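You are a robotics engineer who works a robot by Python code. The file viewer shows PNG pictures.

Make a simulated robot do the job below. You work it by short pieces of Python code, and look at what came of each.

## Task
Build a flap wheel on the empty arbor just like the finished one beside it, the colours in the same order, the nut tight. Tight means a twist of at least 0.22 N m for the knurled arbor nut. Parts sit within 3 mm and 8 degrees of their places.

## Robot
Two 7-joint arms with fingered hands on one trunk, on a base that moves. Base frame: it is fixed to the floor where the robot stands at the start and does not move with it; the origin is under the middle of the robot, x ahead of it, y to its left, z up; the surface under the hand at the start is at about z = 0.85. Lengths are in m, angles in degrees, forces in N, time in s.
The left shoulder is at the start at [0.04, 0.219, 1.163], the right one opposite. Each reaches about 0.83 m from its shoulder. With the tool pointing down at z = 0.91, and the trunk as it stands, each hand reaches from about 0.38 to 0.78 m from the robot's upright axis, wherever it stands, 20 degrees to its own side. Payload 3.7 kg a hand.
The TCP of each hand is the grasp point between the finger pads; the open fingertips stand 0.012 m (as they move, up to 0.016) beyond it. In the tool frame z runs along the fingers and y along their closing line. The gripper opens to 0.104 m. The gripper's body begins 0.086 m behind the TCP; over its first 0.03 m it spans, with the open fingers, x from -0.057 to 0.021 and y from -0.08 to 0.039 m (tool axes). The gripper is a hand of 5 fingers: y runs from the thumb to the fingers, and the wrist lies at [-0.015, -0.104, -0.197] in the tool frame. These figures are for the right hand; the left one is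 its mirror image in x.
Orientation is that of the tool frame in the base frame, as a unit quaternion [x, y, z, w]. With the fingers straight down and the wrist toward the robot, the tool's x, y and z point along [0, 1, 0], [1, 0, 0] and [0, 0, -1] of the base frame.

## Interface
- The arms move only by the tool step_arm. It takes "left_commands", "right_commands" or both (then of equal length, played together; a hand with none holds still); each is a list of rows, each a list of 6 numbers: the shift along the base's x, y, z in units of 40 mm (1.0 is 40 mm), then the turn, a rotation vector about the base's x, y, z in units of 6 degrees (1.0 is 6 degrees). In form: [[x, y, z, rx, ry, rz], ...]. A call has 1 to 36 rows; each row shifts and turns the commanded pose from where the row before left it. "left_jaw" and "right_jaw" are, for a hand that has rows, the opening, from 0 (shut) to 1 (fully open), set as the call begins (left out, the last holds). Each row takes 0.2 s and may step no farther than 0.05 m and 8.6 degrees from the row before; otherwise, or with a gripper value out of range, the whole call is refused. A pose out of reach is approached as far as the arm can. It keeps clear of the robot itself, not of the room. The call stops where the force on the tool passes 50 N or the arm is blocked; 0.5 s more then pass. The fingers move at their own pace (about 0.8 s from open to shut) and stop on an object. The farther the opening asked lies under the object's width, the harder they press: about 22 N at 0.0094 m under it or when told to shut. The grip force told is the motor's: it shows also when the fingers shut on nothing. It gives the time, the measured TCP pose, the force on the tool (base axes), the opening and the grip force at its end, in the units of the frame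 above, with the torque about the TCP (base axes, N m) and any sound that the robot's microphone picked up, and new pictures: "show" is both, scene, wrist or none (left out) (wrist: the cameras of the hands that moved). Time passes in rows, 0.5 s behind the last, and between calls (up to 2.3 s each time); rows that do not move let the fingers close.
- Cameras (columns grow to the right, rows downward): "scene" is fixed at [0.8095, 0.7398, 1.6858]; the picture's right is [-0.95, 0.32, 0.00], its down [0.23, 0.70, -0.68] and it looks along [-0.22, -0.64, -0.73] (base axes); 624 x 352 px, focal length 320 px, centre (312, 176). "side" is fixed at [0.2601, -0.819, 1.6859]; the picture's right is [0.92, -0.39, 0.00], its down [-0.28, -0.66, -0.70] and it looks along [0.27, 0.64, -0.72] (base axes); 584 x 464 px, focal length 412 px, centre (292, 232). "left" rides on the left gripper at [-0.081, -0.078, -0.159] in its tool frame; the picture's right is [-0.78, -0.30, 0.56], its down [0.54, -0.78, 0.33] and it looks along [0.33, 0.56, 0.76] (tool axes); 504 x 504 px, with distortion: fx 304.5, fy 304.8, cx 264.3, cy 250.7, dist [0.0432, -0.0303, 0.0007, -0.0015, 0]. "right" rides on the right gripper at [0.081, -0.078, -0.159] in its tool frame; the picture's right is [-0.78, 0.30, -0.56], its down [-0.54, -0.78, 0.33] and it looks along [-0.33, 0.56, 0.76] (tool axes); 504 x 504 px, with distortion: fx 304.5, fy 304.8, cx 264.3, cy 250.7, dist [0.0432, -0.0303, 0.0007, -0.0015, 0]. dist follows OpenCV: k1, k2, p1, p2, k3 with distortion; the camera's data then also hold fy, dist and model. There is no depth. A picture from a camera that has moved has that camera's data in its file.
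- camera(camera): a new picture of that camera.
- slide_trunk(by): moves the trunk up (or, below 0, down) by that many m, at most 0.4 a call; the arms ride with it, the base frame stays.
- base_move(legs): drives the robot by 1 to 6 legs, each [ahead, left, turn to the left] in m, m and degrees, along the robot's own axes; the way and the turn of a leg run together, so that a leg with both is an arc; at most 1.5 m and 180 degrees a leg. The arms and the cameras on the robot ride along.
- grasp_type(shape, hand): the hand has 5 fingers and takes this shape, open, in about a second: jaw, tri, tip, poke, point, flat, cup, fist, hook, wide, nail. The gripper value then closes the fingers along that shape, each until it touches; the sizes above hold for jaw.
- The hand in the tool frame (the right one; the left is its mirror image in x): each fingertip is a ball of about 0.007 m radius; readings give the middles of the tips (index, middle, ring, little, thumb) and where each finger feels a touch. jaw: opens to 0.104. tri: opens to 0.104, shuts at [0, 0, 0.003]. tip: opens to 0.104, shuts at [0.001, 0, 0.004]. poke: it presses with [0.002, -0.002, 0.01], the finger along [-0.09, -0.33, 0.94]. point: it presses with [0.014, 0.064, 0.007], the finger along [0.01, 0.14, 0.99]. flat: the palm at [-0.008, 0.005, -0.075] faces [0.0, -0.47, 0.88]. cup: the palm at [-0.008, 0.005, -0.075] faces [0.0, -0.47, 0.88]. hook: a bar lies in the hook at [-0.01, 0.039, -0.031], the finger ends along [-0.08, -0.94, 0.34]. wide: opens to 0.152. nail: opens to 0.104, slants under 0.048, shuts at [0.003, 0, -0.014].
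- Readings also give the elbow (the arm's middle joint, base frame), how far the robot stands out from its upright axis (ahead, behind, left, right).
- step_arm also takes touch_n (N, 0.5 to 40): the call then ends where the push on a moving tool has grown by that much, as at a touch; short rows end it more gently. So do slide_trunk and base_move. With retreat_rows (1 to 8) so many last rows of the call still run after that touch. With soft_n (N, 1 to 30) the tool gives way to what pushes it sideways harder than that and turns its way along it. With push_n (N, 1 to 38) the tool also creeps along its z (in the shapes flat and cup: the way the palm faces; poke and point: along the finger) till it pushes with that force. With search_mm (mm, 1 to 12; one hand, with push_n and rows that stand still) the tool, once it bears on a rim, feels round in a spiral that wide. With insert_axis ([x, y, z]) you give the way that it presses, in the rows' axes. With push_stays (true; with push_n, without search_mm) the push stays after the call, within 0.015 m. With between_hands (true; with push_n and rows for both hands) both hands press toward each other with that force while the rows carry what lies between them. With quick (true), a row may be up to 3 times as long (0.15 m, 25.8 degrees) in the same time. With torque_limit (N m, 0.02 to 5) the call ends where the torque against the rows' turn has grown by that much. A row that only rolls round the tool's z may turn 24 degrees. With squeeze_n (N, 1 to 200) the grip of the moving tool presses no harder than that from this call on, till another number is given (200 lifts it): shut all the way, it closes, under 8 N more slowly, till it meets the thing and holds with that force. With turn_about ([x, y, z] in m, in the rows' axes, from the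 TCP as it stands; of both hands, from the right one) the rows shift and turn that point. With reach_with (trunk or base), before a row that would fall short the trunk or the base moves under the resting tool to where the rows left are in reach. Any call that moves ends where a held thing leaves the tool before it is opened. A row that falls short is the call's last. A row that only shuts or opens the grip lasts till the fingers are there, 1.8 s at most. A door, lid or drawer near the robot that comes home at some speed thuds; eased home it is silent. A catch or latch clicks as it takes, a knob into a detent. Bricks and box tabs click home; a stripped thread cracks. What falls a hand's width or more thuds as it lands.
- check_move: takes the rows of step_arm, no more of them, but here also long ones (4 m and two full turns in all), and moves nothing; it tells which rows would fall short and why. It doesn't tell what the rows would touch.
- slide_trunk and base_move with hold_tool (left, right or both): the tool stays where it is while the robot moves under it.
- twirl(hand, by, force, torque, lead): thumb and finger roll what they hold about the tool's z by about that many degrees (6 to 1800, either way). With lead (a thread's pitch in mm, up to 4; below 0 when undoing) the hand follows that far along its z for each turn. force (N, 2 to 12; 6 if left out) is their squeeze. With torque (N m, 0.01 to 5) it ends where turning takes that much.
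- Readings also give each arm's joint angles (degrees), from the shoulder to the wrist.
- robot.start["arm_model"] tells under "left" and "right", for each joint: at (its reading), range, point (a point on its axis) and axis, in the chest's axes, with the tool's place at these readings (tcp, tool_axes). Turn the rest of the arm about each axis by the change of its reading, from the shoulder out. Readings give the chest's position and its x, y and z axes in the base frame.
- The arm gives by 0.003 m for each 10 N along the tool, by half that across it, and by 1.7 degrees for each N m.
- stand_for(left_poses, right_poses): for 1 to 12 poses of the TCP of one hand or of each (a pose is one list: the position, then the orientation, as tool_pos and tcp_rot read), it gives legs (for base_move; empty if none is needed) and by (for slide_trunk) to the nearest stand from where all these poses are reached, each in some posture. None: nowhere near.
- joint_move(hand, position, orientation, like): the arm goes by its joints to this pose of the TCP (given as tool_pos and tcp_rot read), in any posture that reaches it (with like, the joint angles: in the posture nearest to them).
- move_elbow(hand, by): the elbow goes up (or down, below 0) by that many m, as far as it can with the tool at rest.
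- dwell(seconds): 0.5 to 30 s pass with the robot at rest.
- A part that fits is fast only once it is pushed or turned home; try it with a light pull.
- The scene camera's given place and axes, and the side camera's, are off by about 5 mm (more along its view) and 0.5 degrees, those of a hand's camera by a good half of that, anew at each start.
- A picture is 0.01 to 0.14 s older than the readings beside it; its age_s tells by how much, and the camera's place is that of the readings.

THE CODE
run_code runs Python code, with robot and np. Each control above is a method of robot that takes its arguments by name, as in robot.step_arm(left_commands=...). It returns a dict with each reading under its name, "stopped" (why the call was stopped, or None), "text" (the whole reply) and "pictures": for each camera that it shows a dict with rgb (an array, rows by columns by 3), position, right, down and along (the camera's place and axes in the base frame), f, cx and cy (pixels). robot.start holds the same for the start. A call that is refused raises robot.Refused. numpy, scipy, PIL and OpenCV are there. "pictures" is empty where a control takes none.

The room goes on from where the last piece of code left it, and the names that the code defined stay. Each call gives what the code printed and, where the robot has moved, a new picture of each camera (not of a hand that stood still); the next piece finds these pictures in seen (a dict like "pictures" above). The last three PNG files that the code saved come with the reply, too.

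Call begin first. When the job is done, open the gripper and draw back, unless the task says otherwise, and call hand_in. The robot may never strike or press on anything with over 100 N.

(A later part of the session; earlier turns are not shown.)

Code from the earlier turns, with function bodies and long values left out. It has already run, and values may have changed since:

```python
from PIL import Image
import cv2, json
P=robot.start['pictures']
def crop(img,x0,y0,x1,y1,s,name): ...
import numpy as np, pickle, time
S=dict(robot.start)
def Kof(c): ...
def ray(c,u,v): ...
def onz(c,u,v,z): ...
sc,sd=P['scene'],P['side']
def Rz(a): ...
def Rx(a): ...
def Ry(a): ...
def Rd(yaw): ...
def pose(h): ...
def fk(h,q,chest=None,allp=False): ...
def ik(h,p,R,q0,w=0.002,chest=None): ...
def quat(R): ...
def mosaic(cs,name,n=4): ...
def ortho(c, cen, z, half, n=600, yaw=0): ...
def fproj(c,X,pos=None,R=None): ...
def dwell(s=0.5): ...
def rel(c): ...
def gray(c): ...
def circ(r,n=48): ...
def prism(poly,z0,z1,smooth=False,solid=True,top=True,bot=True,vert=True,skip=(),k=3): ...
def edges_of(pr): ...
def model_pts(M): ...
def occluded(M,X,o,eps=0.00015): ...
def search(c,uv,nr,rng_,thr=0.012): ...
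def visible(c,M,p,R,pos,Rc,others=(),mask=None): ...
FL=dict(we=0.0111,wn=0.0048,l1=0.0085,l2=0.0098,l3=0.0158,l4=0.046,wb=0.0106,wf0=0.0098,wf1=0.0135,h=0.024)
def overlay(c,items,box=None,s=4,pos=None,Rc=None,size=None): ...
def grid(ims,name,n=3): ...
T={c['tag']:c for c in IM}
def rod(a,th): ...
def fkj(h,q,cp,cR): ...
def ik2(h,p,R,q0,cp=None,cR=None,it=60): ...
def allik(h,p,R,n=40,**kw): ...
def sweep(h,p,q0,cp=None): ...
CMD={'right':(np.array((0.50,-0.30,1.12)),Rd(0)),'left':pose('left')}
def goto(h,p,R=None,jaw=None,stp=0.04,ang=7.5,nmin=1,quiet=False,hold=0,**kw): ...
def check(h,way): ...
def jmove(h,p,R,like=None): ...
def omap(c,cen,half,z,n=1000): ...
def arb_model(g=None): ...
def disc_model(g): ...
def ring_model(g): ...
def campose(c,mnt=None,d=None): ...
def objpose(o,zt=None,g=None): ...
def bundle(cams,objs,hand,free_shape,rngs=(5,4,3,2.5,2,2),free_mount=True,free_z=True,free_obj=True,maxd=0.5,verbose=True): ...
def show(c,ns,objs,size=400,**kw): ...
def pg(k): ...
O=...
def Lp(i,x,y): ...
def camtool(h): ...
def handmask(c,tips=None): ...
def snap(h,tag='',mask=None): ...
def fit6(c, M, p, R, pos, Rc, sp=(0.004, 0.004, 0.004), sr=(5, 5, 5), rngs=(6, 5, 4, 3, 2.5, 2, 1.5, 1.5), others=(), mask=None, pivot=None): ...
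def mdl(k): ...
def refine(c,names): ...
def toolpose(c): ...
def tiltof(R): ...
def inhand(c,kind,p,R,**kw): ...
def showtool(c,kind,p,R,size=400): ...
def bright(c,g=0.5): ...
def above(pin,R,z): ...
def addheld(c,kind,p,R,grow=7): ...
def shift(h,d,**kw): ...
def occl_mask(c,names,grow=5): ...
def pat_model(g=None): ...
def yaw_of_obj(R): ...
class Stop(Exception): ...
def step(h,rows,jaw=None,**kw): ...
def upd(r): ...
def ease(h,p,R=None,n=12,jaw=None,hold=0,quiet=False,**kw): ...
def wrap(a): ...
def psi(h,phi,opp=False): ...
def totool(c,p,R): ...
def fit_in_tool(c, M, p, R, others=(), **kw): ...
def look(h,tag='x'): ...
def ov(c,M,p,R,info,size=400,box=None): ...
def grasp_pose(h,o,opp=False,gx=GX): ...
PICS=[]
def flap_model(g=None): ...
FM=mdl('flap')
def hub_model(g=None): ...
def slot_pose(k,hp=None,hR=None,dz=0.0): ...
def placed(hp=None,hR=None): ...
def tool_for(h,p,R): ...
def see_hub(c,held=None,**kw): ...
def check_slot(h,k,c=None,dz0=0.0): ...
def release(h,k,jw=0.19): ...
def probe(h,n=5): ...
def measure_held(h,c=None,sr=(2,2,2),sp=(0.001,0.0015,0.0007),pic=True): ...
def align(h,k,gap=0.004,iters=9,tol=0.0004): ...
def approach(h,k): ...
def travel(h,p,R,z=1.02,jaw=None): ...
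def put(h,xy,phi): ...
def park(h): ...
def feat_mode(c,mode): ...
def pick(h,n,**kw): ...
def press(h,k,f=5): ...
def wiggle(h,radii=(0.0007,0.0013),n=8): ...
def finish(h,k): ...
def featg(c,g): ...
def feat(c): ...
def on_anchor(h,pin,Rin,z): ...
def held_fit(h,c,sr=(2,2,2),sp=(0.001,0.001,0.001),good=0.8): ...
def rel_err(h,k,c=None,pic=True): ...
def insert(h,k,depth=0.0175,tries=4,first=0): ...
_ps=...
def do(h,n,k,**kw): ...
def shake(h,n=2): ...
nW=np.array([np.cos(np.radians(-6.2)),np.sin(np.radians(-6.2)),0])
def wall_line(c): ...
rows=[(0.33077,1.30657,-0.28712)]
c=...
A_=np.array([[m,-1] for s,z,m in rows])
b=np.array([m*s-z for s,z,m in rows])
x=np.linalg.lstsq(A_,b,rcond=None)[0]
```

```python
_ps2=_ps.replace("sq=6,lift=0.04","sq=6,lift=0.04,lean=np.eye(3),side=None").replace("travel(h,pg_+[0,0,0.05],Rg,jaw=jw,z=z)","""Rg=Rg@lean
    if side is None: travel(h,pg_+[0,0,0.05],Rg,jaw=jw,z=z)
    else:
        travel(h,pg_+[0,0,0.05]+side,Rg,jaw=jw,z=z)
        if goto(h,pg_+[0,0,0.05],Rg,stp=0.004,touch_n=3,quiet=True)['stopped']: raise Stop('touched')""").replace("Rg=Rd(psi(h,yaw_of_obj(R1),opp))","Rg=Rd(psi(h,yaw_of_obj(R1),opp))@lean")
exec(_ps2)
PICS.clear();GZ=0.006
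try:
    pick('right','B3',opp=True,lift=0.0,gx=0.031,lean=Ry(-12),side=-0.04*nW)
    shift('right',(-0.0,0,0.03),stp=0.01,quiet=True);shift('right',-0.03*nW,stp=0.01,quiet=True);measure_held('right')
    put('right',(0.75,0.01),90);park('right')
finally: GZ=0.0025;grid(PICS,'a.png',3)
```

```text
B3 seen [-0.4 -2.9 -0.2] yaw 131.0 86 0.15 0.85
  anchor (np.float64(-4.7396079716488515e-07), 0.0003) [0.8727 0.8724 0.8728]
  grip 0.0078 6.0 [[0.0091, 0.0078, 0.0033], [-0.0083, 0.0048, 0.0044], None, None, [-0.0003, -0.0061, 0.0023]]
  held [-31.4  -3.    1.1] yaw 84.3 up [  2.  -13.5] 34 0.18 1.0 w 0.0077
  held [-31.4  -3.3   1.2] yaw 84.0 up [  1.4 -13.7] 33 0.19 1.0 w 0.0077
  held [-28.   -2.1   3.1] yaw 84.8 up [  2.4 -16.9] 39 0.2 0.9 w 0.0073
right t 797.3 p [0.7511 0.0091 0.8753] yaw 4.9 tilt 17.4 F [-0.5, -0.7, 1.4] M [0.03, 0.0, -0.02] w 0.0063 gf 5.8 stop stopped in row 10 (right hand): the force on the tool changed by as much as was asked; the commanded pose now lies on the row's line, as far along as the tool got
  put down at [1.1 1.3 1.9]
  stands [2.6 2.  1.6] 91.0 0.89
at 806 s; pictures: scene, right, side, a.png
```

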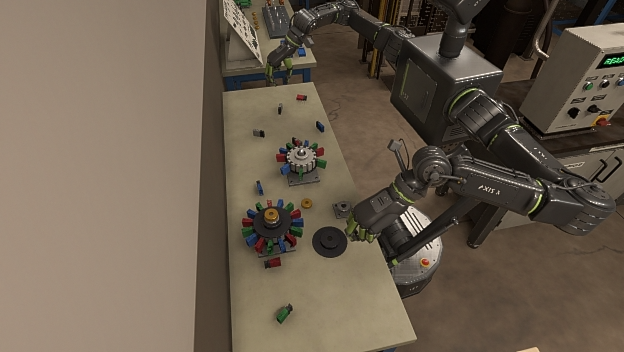

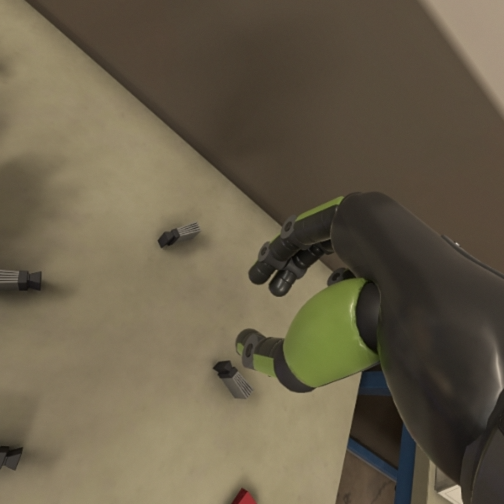

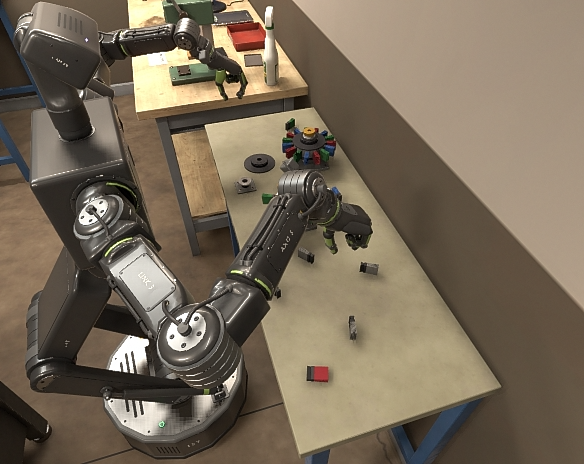

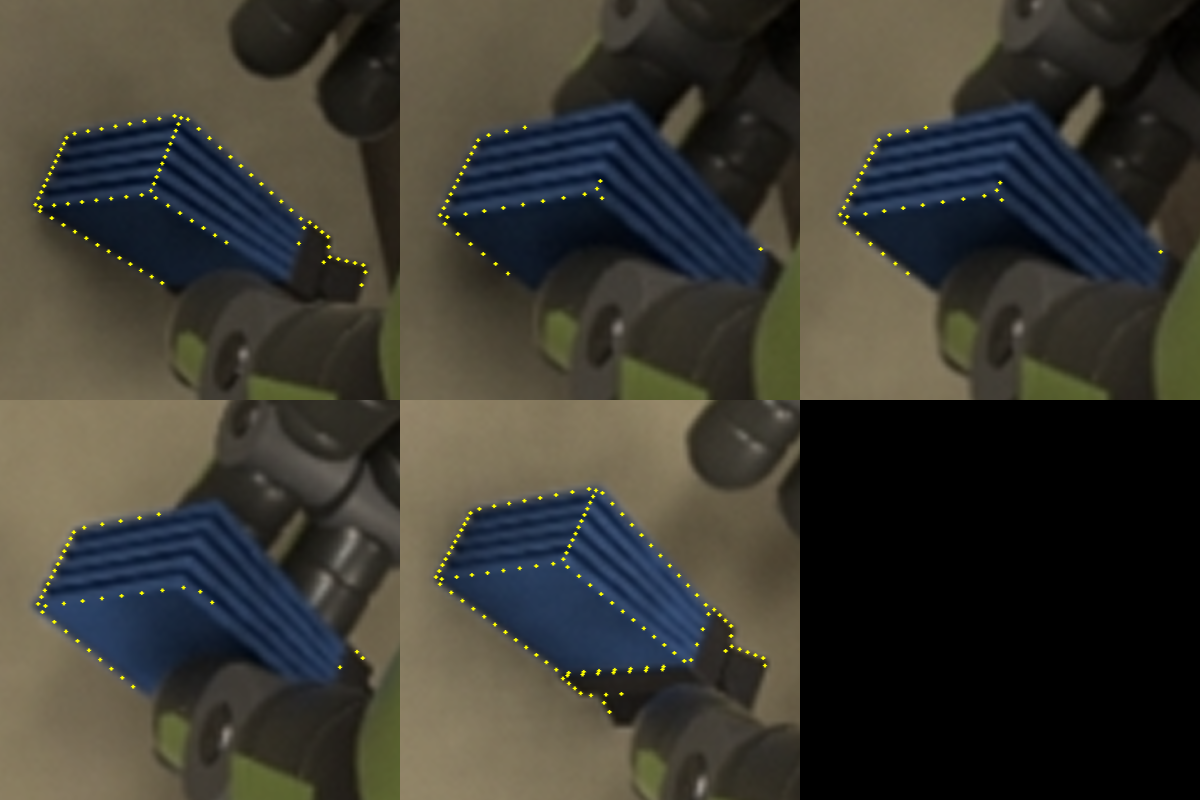

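```python
PICS.clear()
try:
    do('left','B3',7);print(S['left_joint angles'])
    travel('left',(0.58,0.2,1.04),Rd(20));park('left')
finally: grid(PICS,'a.png',3)
```

```text
B3 seen [ 0.4  1.  -1.1] yaw 90.6 124 0.16 0.85
  anchor (np.float64(0.003972258891427716), 0.0003) [0.8767 0.8768 0.8763]
  grip 0.0056 5.7 [[-0.0075, 0.004, 0.0047], [0.0089, 0.0048, 0.0036], None, None, [0.0004, -0.0077, 0.003]]
  held [-29.4  -0.9  -2.4] yaw 90.4 up [1.  0.6] 87 0.16 0.75 w 0.0068
  held [-29.2   0.1  -1.7] yaw 90.4 up [ 3.9 -0.5] 85 0.23 0.59 w 0.0071
Traceback (most recent call last):
  File "code81", line 4, in <module>
    do('left','B3',7);print(S['left_joint angles'])
    ~~^^^^^^^^^^^^^^^
  File "code75", line 6, in do
    approach(h,k);insert(h,k);finish(h,k)
                  ~~~~~~^^^^^
  File "code74", line 24, in insert
    e=align(h,k,gap=0.003);n=HELD[h][0]
  File "code62", line 24, in align
    if info['inl']<0.5 or fi['inl']<0.55: PICS.append(ov(c,HM,hp,hR,info));PICS.append(showtool(c,'flap',pin,Rin));raise Stop('poor fit %s %s'%(info['inl'],fi['inl']))
                                                                                                                   ^^^^^^^^^^^^^^^^^^^^^^^^^^^^^^^^^^^^^^^^^^^^^^^^^^^^
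Stop: poor fit 0.87 0.52
at 828 s; pictures: scene, left, side, a.png
```

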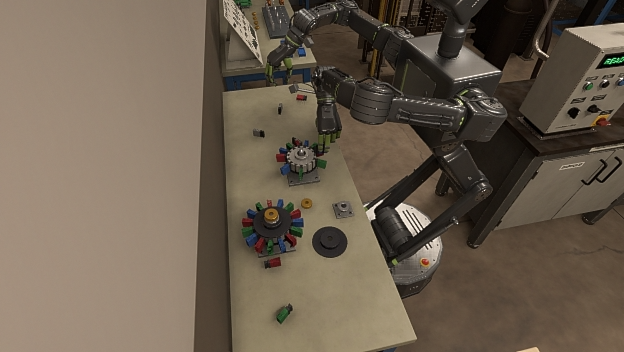

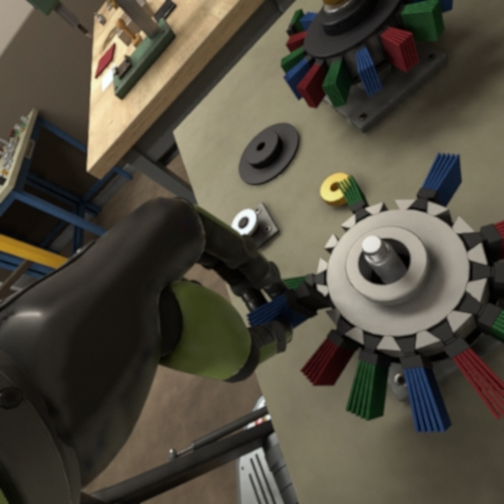

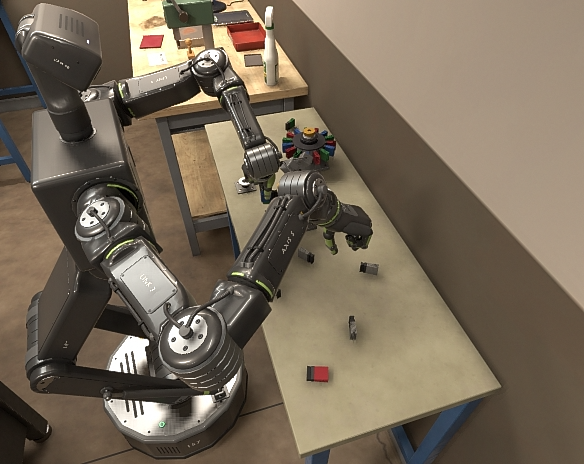

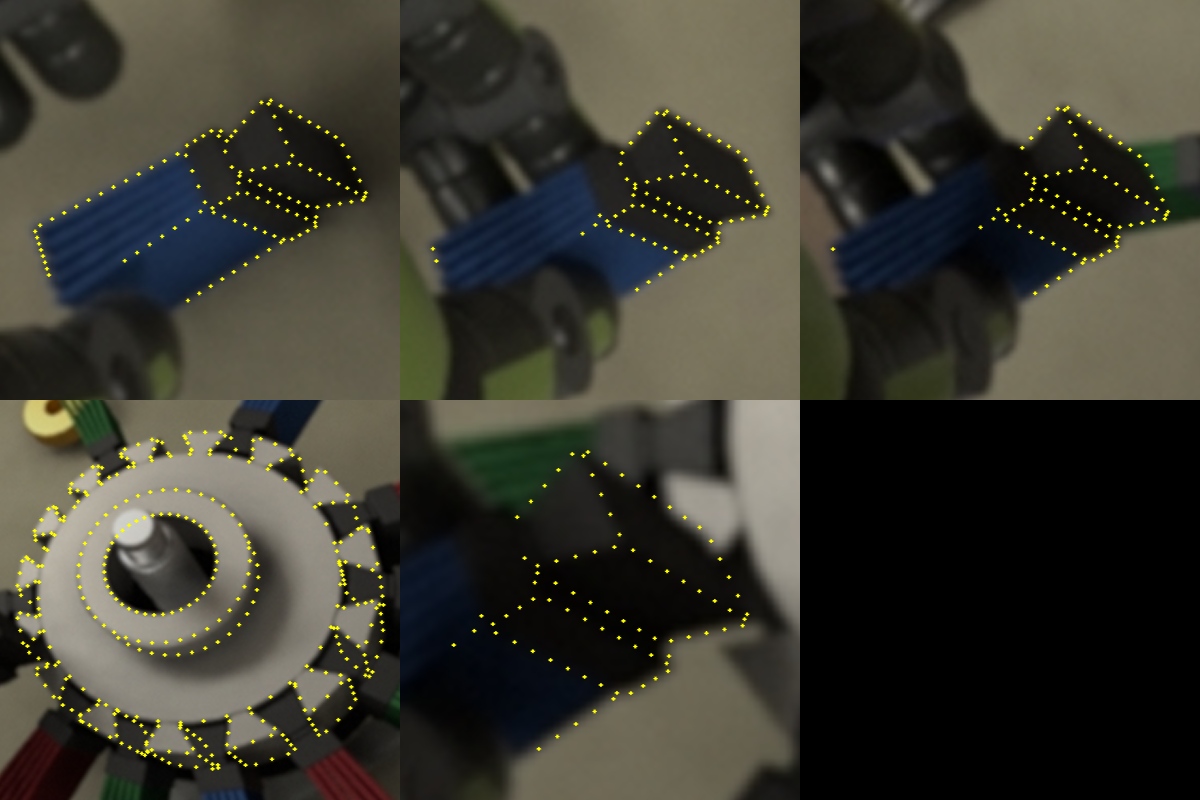

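```python
_search0=search
def search(c,uv,nr,rng_,thr=None): return _search0(c,uv,nr,rng_,0.005 if c.get('hand')=='left' else 0.012)
PICS.clear()
try:
    insert('left',7);finish('left',7);print(S['left_joint angles'])
    travel('left',(0.58,0.2,1.04),Rd(20));park('left')
finally: grid(PICS,'a.png',3)
```

```text
align 0 err [-1.21 -0.78 -3.15] rot [-0.1  0.2 -0.6] hub [ 1.2  0.6 -0.3] yaw 0.13 0.85 pin [-29.2   0.5  -1.6] 0.7
  align 1 err [-0.4  -0.41 -0.17] rot [ 1.4 -0.3  1.3] hub [ 1.4  0.6 -0.2] yaw 0.30 0.84 pin [-28.7  -0.9  -1.9] 0.64
  align 2 err [-0.53 -0.61  0.37] rot [0.7 1.  0.8] hub [ 1.3  0.7 -0.3] yaw 0.16 0.84 pin [-28.7  -1.6  -1.4] 0.63
  align 3 err [1.1  0.23 0.22] rot [-0.9 -0.5 -0.6] hub [0.8 0.5 0.1] yaw 0.16 0.86 pin [-29.3  -1.1  -1.7] 0.64
  align 4 err [-0.73  0.7  -0.35] rot [ 0.7  0.1 -1.6] hub [ 1.6  0.8 -0.3] yaw 0.23 0.83 pin [-29.3  -0.3  -1.6] 0.66
  align 5 err [-0.09 -0.4  -0.49] rot [ 0.3 -0.3  0.8] hub [ 1.4  0.8 -0.7] yaw 0.23 0.84 pin [-28.9  -0.9  -1.7] 0.63
  slot 7 off [ 0.6 -0.1  1.2] rot [-0.3  5.   0.6] 109 0.79 hub yaw 0.14 0.8
[104.5, -3.5, -99.9, 92.0, 97.7, -115.5, 169.3]
at 851 s; pictures: scene, left, side, a.png
```

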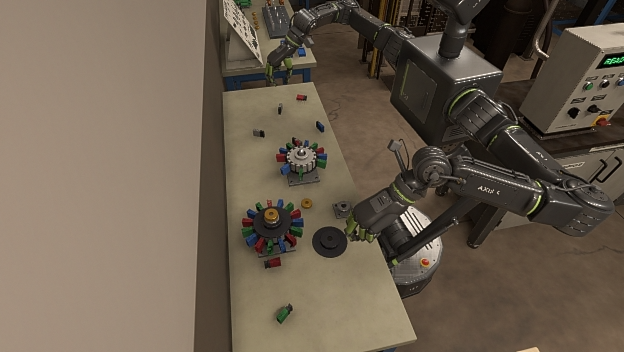

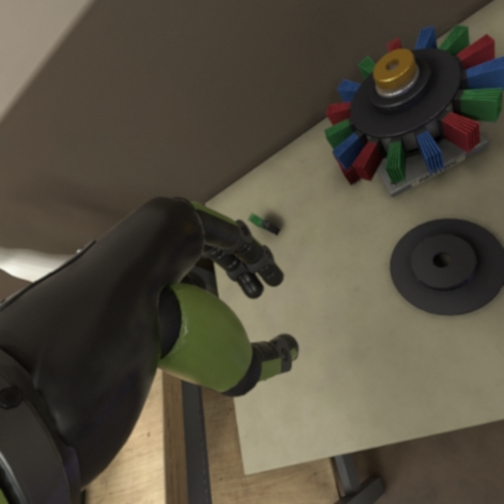

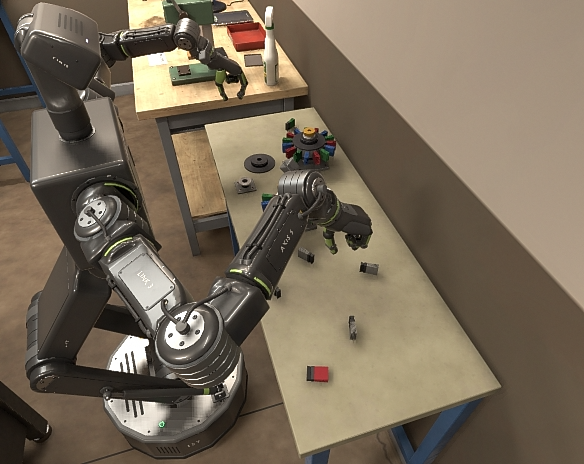

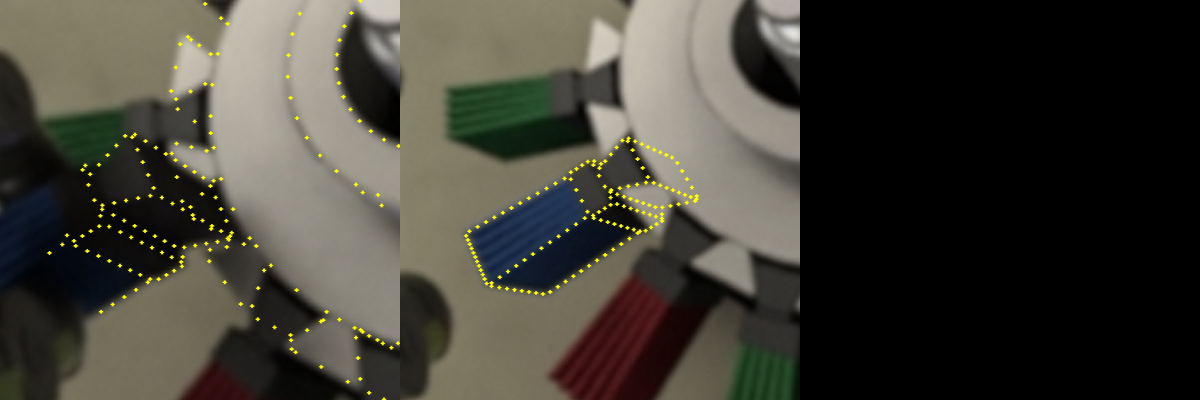

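```python
def trunk(by):
    r=upd(robot.slide_trunk(by=by));print(r['stopped'],S['chest position'],S['trunk travel left (down, up)'])
    for h in CMD: CMD[h]=pose(h)
def drive(legs):
    r=upd(robot.base_move(legs=legs));print(r['stopped'],S['robot x, y, heading'])
    for h in CMD: CMD[h]=pose(h)
trunk(0.06)
p,R=grasp_pose('right',O['B1'],True)
for z in(0.95,0.93): print(check('right',[((0.53,-0.30,0.97),Rd(10)),(np.r_[p[:2],z],R),(p,R)])['text'].split('\n')[0])
```

```text
None [0.1221, -0.0003, 1.2231] [-0.46, 0.012]
right hand would fall short: row 2, 3 (row 2: joint 4 at its end (1 is at the shoulder); short by 0.025 m and 1.0 degrees; another posture of the arm reaches the last pose; with reach_with the robot looks for a place from which the rows are in reach)
right hand would fall short: row 2 (row 2: joint 4 at its end (1 is at the shoulder); short by 0.018 m and 0.0 degrees; another posture of the arm reaches the last pose; with reach_with the robot looks for a place from which the rows are in reach)
at 853 s; pictures: scene, right, left, side
```

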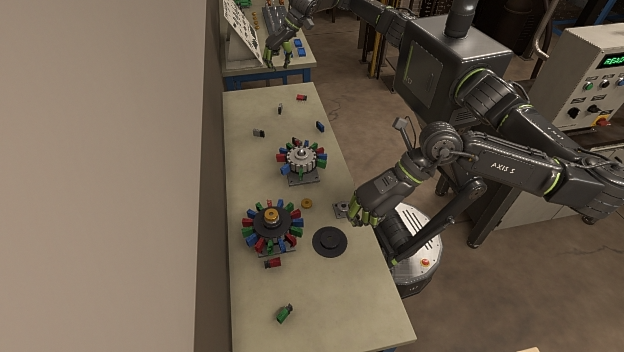

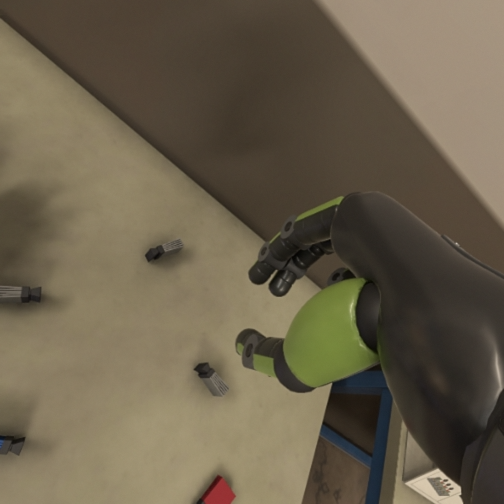

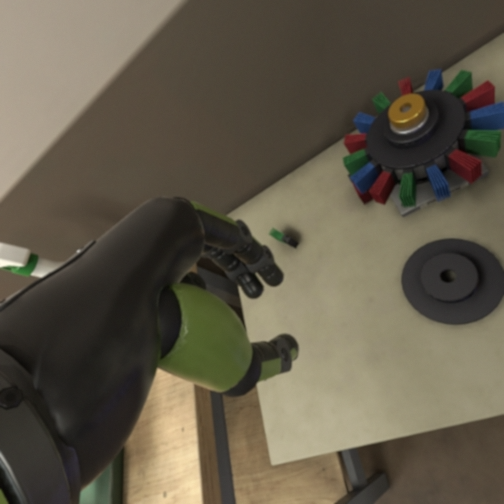

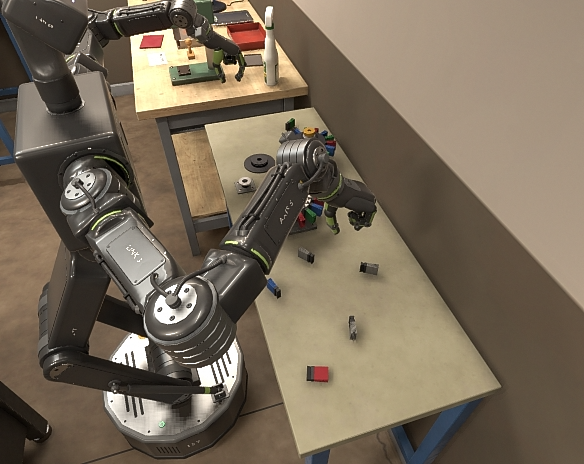

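```python
trunk(-0.06)
c=seen['scene'];crop(P['scene']['rgb'],280,0,560,200,4,'a.png')
for u,v in((385,88),(415,92),(425,70),(330,55),(470,243),(360,40)): print((u,v),onz(sc,u,v,0))
for u,v in((20,440),(50,432),(0,400),(305,462)): print('side',(u,v),onz(sd,u,v,0))
```

```text
None [0.1214, -0.0013, 1.1632] [-0.4, 0.072]
(385, 88) [-0.7218 -1.6105  0.    ]
(415, 92) [-0.9595 -1.4574  0.    ]
(425, 70) [-1.2736 -1.785   0.    ]
(330, 55) [-0.4556 -2.4035  0.    ]
(470, 243) [-0.4134  0.0847  0.    ]
(360, 40) [-0.9247 -2.6391  0.    ]
side (20, 440) [-0.4886  0.0754  0.    ]
side (50, 432) [-0.3826  0.0614  0.    ]
side (0, 400) [-0.5679  0.2758  0.    ]
side (305, 462) [ 0.4819 -0.4246  0.    ]
at 854 s; pictures: scene, right, left, side, a.png
```

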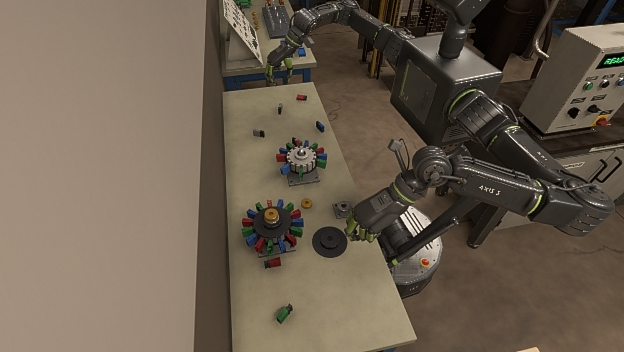

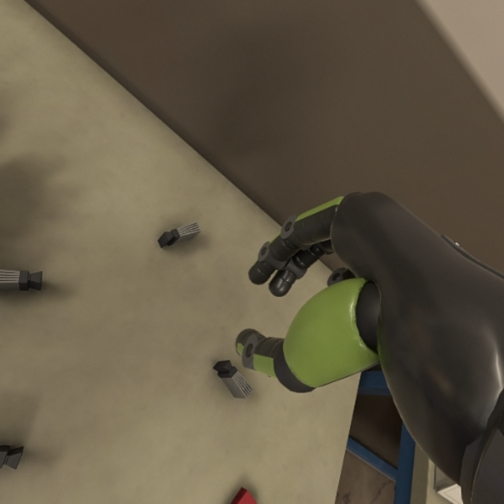

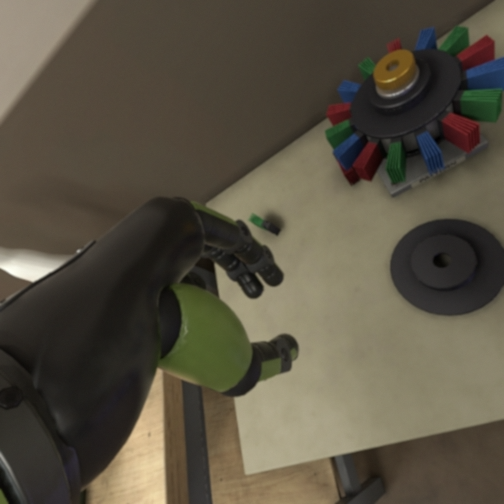

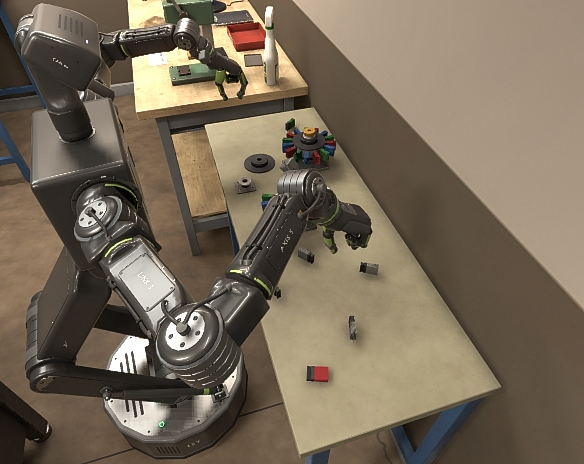

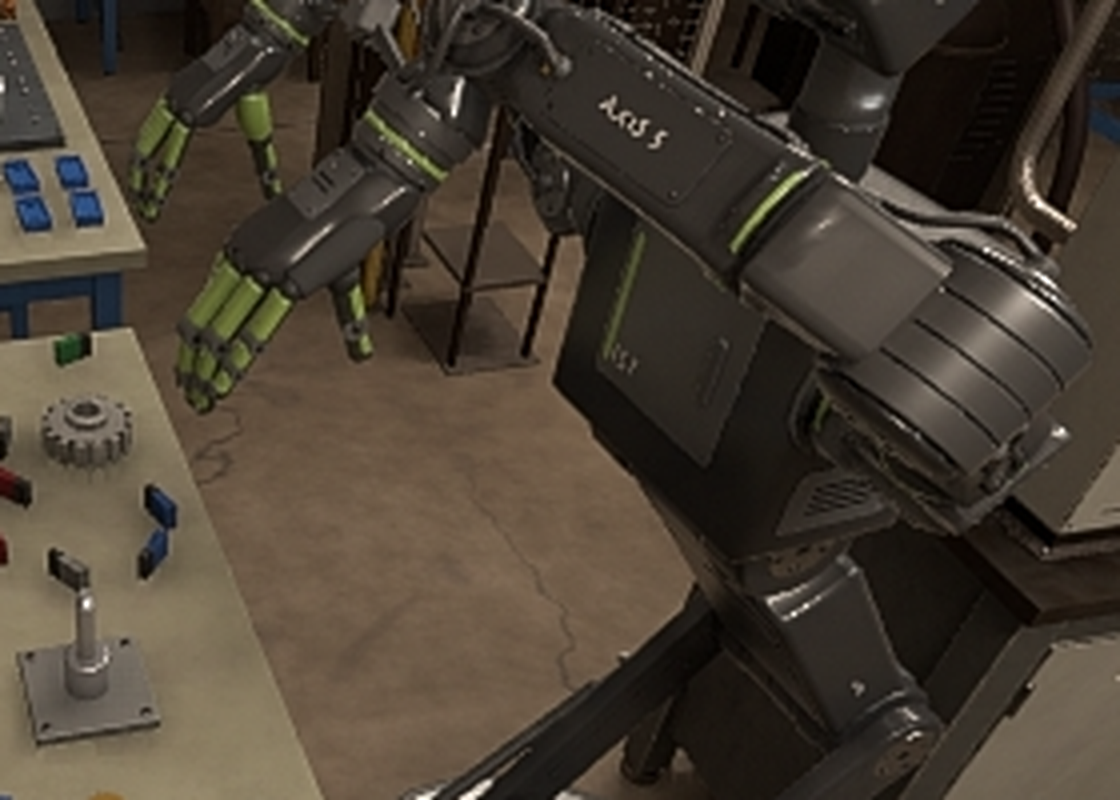

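```python
print(onz(sc,441,194,0))
drive([[-0.04,-0.20,0]])
travel('right',(0.56,-0.60,1.06),Rd(0))
p,R=grasp_pose('left',O['B1']);print(check('left',[(p+[0,0,0.14],R),(p,R)])['text'].split('\n')[0])
for k in(4,2,5):
    p,R=slot_pose(k);p=p+R@[0.03,0,0.01];R=Rd(24*k-90);print(k,check('left',[(p+[0,0,0.08],R),(p,R)])['text'].split('\n')[0])
```

```text
[-0.4687 -0.2995  0.    ]
None [0.0814, -0.2006, 0.1]
every row is in reach
4 every row is in reach
2 every row is in reach
5 every row is in reach
at 857 s; pictures: scene, right, left, side
```

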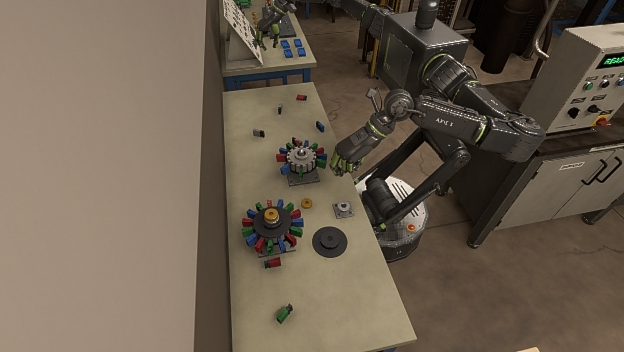

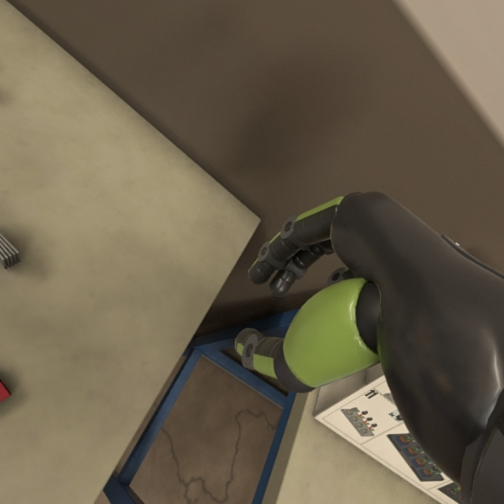

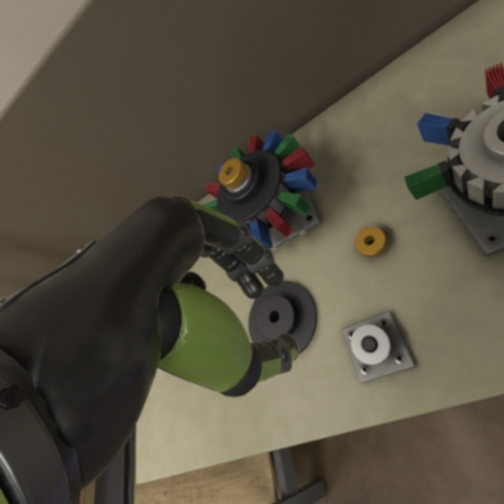

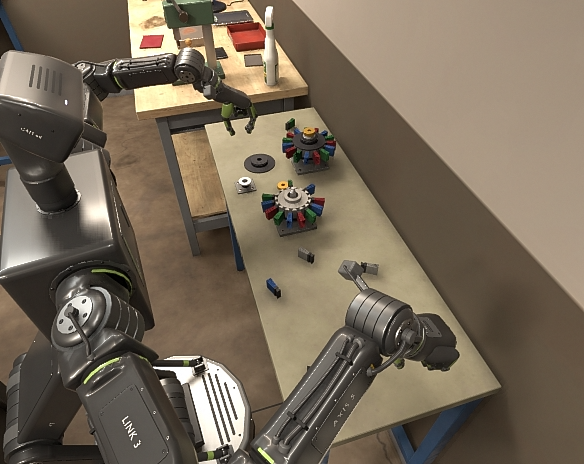

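```python
PICS.clear()
try:
    do('left','B1',4)
    travel('left',(0.54,0.18,1.05),Rd(0))
finally: grid(PICS,'a.png',3)
```

```text
B1 seen [ 1.  -2.1  1.1] yaw 103.1 128 0.16 0.89
  anchor (np.float64(0.0036897346621616034), 0.0003) [0.8763 0.8765 0.8761]
  grip 0.0054 5.9 [[-0.0077, 0.0021, 0.0054], [0.0093, 0.0045, 0.0038], None, None, [0.0003, -0.008, 0.0032]]
  held [-28.4  -3.   -2.5] yaw 86.8 up [-0.9  0.3] 85 0.21 0.79 w 0.0054
  held [-28.5  -2.7  -3.1] yaw 86.3 up [0.6 1.5] 83 0.18 0.8 w 0.0053
  align 0 err [-1.45  0.46 -1.35] rot [ 0.2 -0.3 -0.1] hub [-0.1 -1.5  1.8] yaw 0.17 0.83 pin [-28.4  -2.6  -3.1] 0.82
  align 1 err [ 0.43 -1.02  0.72] rot [ 0.  -0.3  0.2] hub [ 0.8 -1.1  2.5] yaw 0.20 0.85 pin [-28.5  -2.7  -3.1] 0.73
  align 2 err [ 0.03  0.52 -0.75] rot [-0.  -0.  -0.1] hub [ 0.3 -0.9  1.6] yaw 0.16 0.84 pin [-28.4  -2.6  -3.1] 0.74
  align 3 err [0.08 0.06 0.12] rot [ 0.1 -0.1 -0.2] hub [ 0.5 -0.9  2. ] yaw 0.19 0.83 pin [-28.4  -2.5  -3.1] 0.69
  slot 4 off [0.7 0.2 1.9] rot [0.2 4.5 0.5] 109 0.82 hub yaw 0.19 0.85
at 893 s; pictures: scene, left, side, a.png
```

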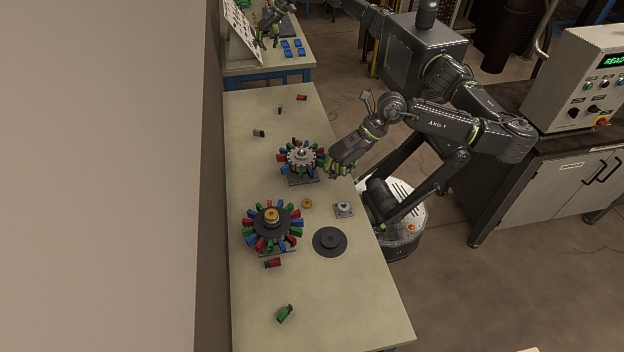

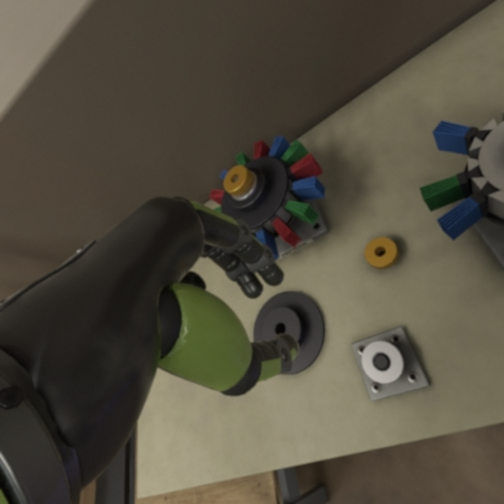

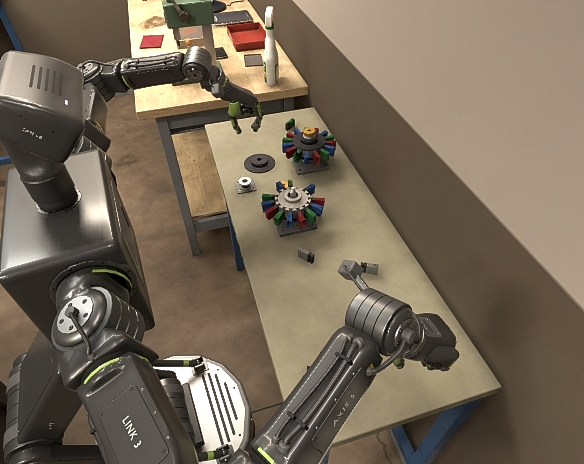

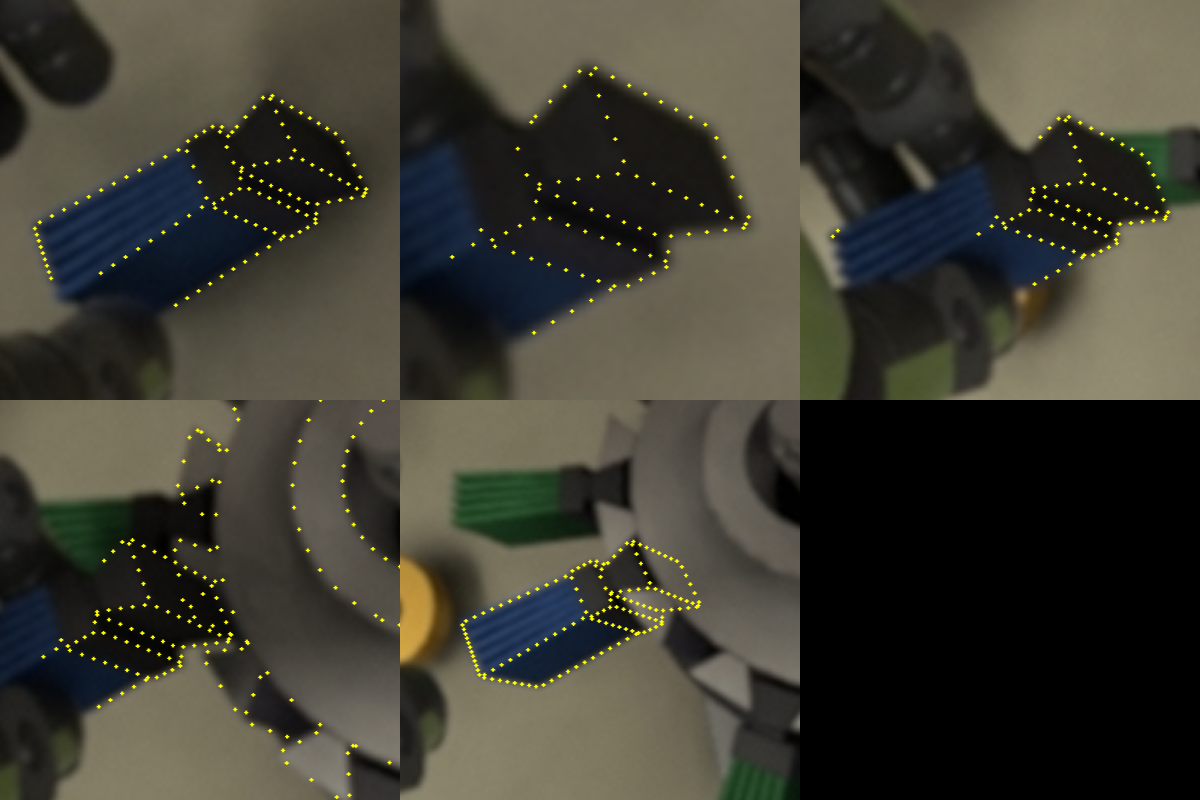

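```python
upd(robot.grasp_type(shape='tip',hand='right'))
pF=np.array([0.4355,-0.472,0.8503+0.0057]);RF=Rz(-26.3)@Rx(-90);pF=pF+RF[:,2]*FL['h']/2
PICS.clear();res=[]
for p,R in(((0.47,-0.52,0.93),Rd(-26)),((0.49,-0.50,0.93),Rd(10))):
    travel('right',p,R,jaw=0.62,z=1.0);step('right',[[0]*6]);c=look('right');pos,Rc=campose(c)
    p1,R1,info=fit6(c,FM,pF,RF,pos,Rc,sp=(0.005,0.005,0.0005),sr=(1,1,5),pivot=(0.022,0,-0.014));print(p1,R1[:,0],info['inl']);res.append((p1,R1))
    PICS.append(overlay(c,[(FM,p1,R1)],pos=pos,Rc=Rc,size=500))
grid(PICS,'a.png',2)
pF=np.mean([r[0] for r in res],0);phiF=np.mean([yaw_of_obj(r[1]) for r in res]);RF=Rz(phiF)@Rx(-90)
def lean_R(yaw,a): return Rd(yaw)@Ry(-a)
cF=pF+RF@np.array([FL['l4']/2,0,-0.011])
print(cF,phiF)
for a in(45,50): print(a,check('right',[(cF+[0,0,0.10],lean_R(phiF,0)),(cF+[0,0,0.06],lean_R(phiF,a)),(cF,lean_R(phiF,a))])['text'])
for yaw in(-26,0,30):
  for xy in((0.48,-0.42),(0.50,-0.33)):
    print(yaw,xy,check('right',[(cF+[0,0,0.06],lean_R(phiF,50)),(np.r_[xy,0.93],lean_R(yaw,0)),(np.r_[xy,0.93],lean_R(yaw,-40)),(np.r_[xy,0.87],lean_R(yaw,-40))])['text'].split('\n')[0])
```

```text
[ 0.4414 -0.4576  0.8564] [ 0.891  -0.4539  0.0011] 0.83
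[ 0.4414 -0.4576  0.8564] [ 0.8891 -0.4578  0.0004] 0.78
[ 0.4563 -0.4776  0.8564] -27.1203785887132
45 every row is in reach
right fingertips at the last pose, as now bent (base frame): [[0.489, -0.497, 0.854], [0.465, -0.45, 0.897], [0.459, -0.455, 0.913], [0.457, -0.457, 0.926], [0.419, -0.461, 0.855]]
50 every row is in reach
right fingertips at the last pose, as now bent (base frame): [[0.489, -0.497, 0.854], [0.466, -0.447, 0.894], [0.461, -0.45, 0.911], [0.46, -0.451, 0.924], [0.419, -0.461, 0.855]]
-26 (0.48, -0.42) every row is in reach
-26 (0.5, -0.33) every row is in reach
0 (0.48, -0.42) every row is in reach
0 (0.5, -0.33) every row is in reach
30 (0.48, -0.42) every row is in reach
30 (0.5, -0.33) every row is in reach
at 903 s; pictures: scene, right, side, a.png
```

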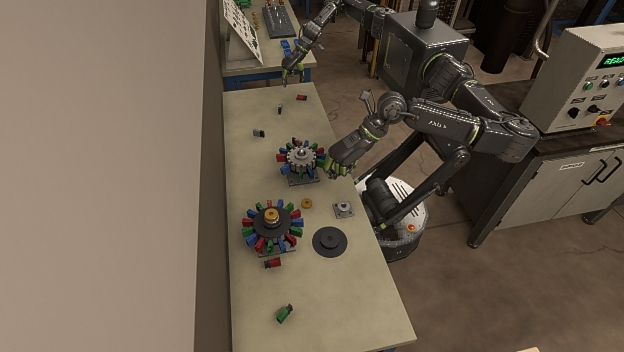

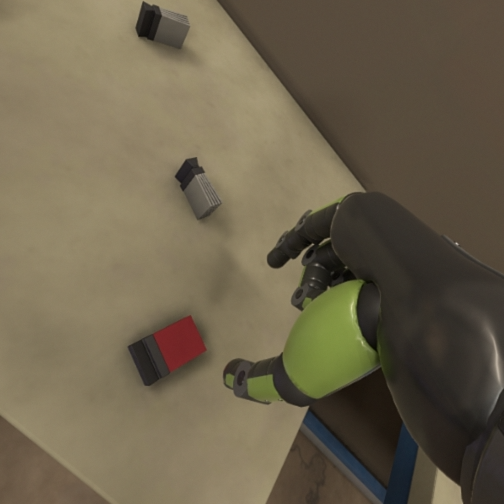

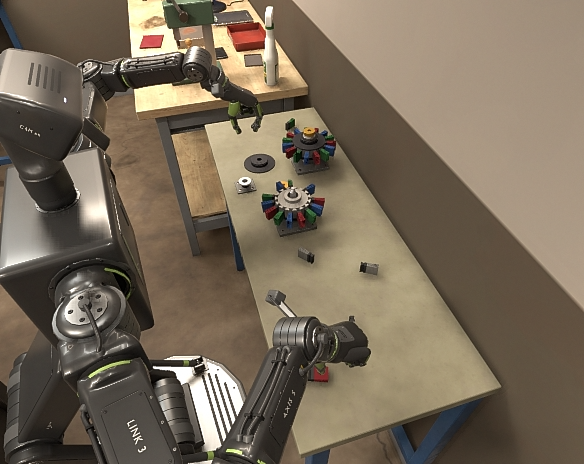

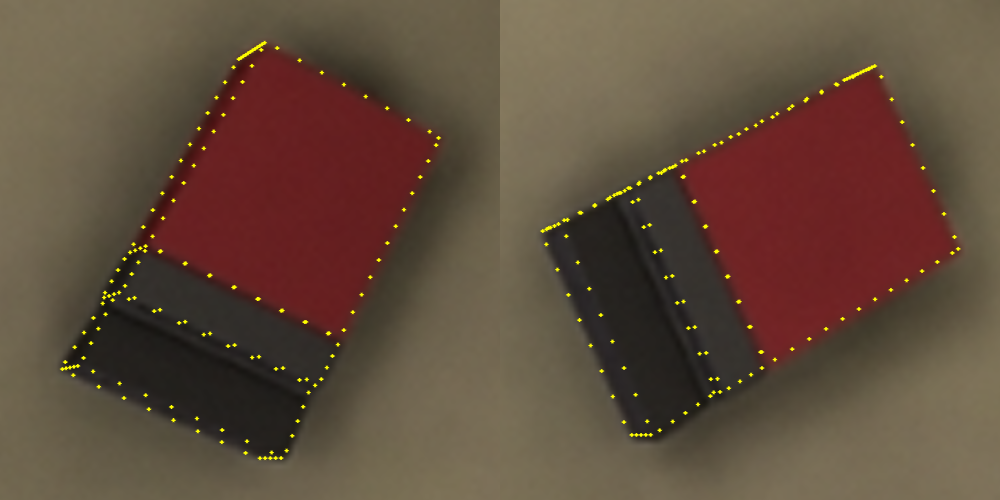

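```python
RL=lean_R(phiF,48);TIP=np.array([0.0003,0,0.0035])
pL=cF-RL@TIP
ease('right',pL+[0,0,0.09],lean_R(phiF,0),n=6,quiet=True)
ease('right',pL+[0,0,0.05],RL,n=14,jaw=0.6)
r=goto('right',pL+[0,0,0.02],RL,stp=0.004,touch_n=2.5,hold=1);print(S['right_joint angles'],S['right_elbow'])
c=look('right');p1,R1,info=fit_in_tool(c,FM,pF,RF,sp=(0.003,0.003,0.002),sr=(1,1,3),pivot=(0.022,0,-0.014));print((p1-pF)*1000,yaw_of_obj(R1),info['inl'])
crop(robot.camera(camera='side')['pictures']['side']['rgb'],220,240,420,440,4,'a.png');Image.fromarray(ov(c,FM,p1,R1,info,size=500)).save('b.png')
```

```text
right t 908.3 p [ 0.4567 -0.474   0.9089] yaw -27.0 tilt 48.0 F [-0.7, -0.2, 0.6] M [0.01, -0.03, 0.0] w 0.0631 gf 0.0 stop None
right t 910.3 p [ 0.4574 -0.4752  0.8804] yaw -27.0 tilt 48.0 F [-0.7, 0.3, 0.3] M [-0.01, -0.01, 0.0] w 0.0631 gf 0.0 stop None
[99.1, 25.3, -130.8, 116.8, 65.3, -109.4, 104.5] [0.4133, -0.5383, 1.2011]
[-0.3707 -2.5162 -1.3647] -26.80698691846106 0.92
at 910 s; pictures: scene, right, side, a.png, b.png
```

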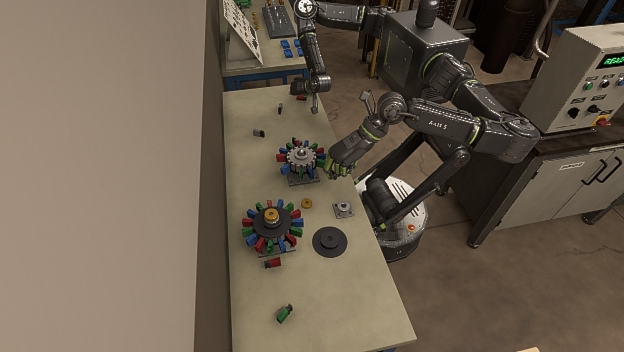

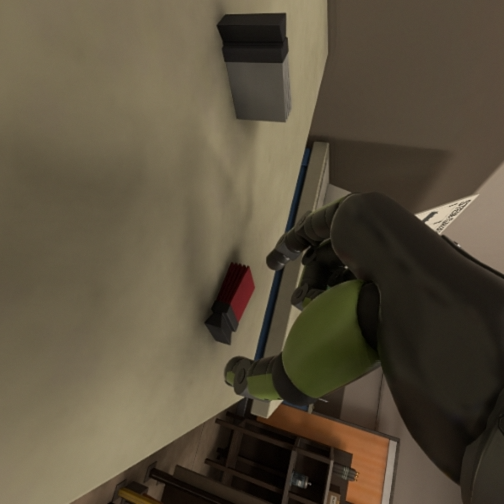

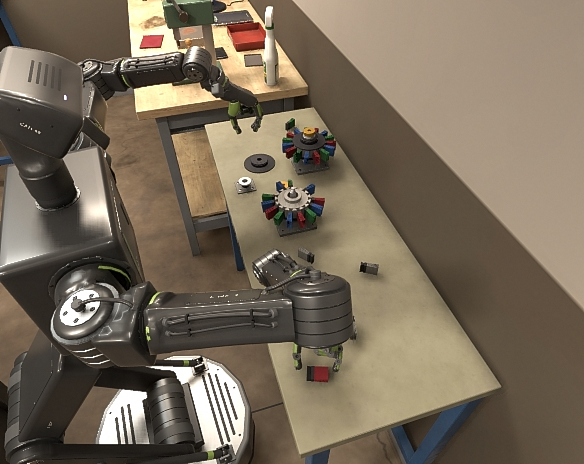

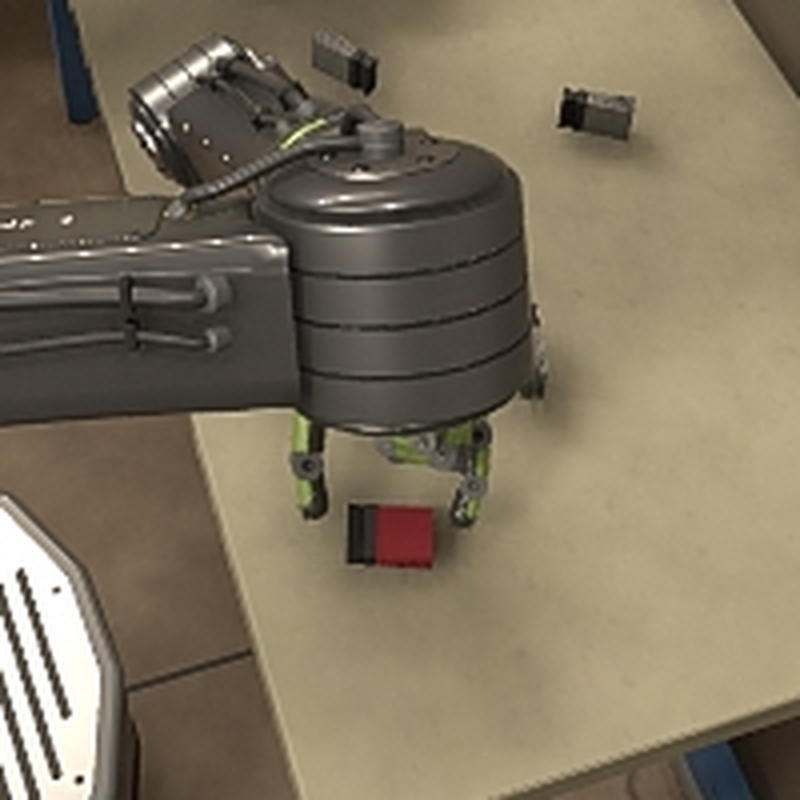

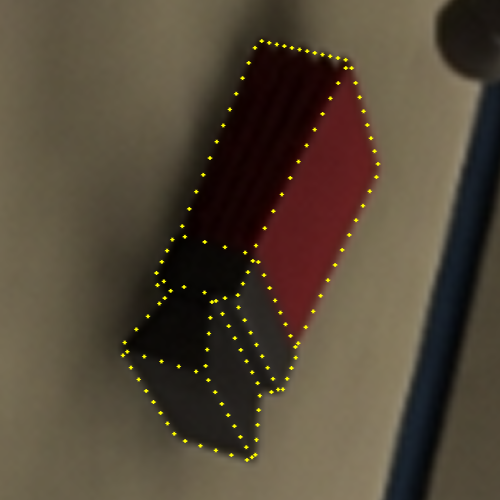

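```python
pL2=pL+np.r_[(p1-pF)[:2]*0.7,0]
goto('right',pL2+[0,0,0.012],RL,stp=0.004,quiet=True)
r=goto('right',pL2+[0,0,-0.004],RL,stp=0.001,touch_n=2.0);print(S['right_touch'],S['right_fingertips'])
pt,Rt=pose('right');print('tip centres over table',[(pt+Rt@np.array(S['right_fingertips'][i]))[2]-0.8503 for i in(0,4)],snap('right')['position'])
```

```text
right t 914.3 p [ 0.4561 -0.4762  0.8597] yaw -27.0 tilt 48.0 F [-0.2, -0.6, 1.0] M [-0.03, 0.02, 0.01] w 0.0627 gf 0.1 stop stopped in row 13 (right hand): the force on the tool changed by as much as was asked; the commanded pose now lies on the row's line, as far along as the tool got
None [[-0.0002, 0.0376, 0.0036], [-0.0087, -0.0045, -0.047], [-0.0254, -0.007, -0.0551], [-0.0366, -0.0082, -0.0616], [-0.0004, -0.0392, 0.0032]]
tip centres over table [np.float64(0.0069774683232722845), np.float64(0.007729592462624835)] [ 0.4651 -0.2869  0.9072]
at 914 s; pictures: scene, right, side
```

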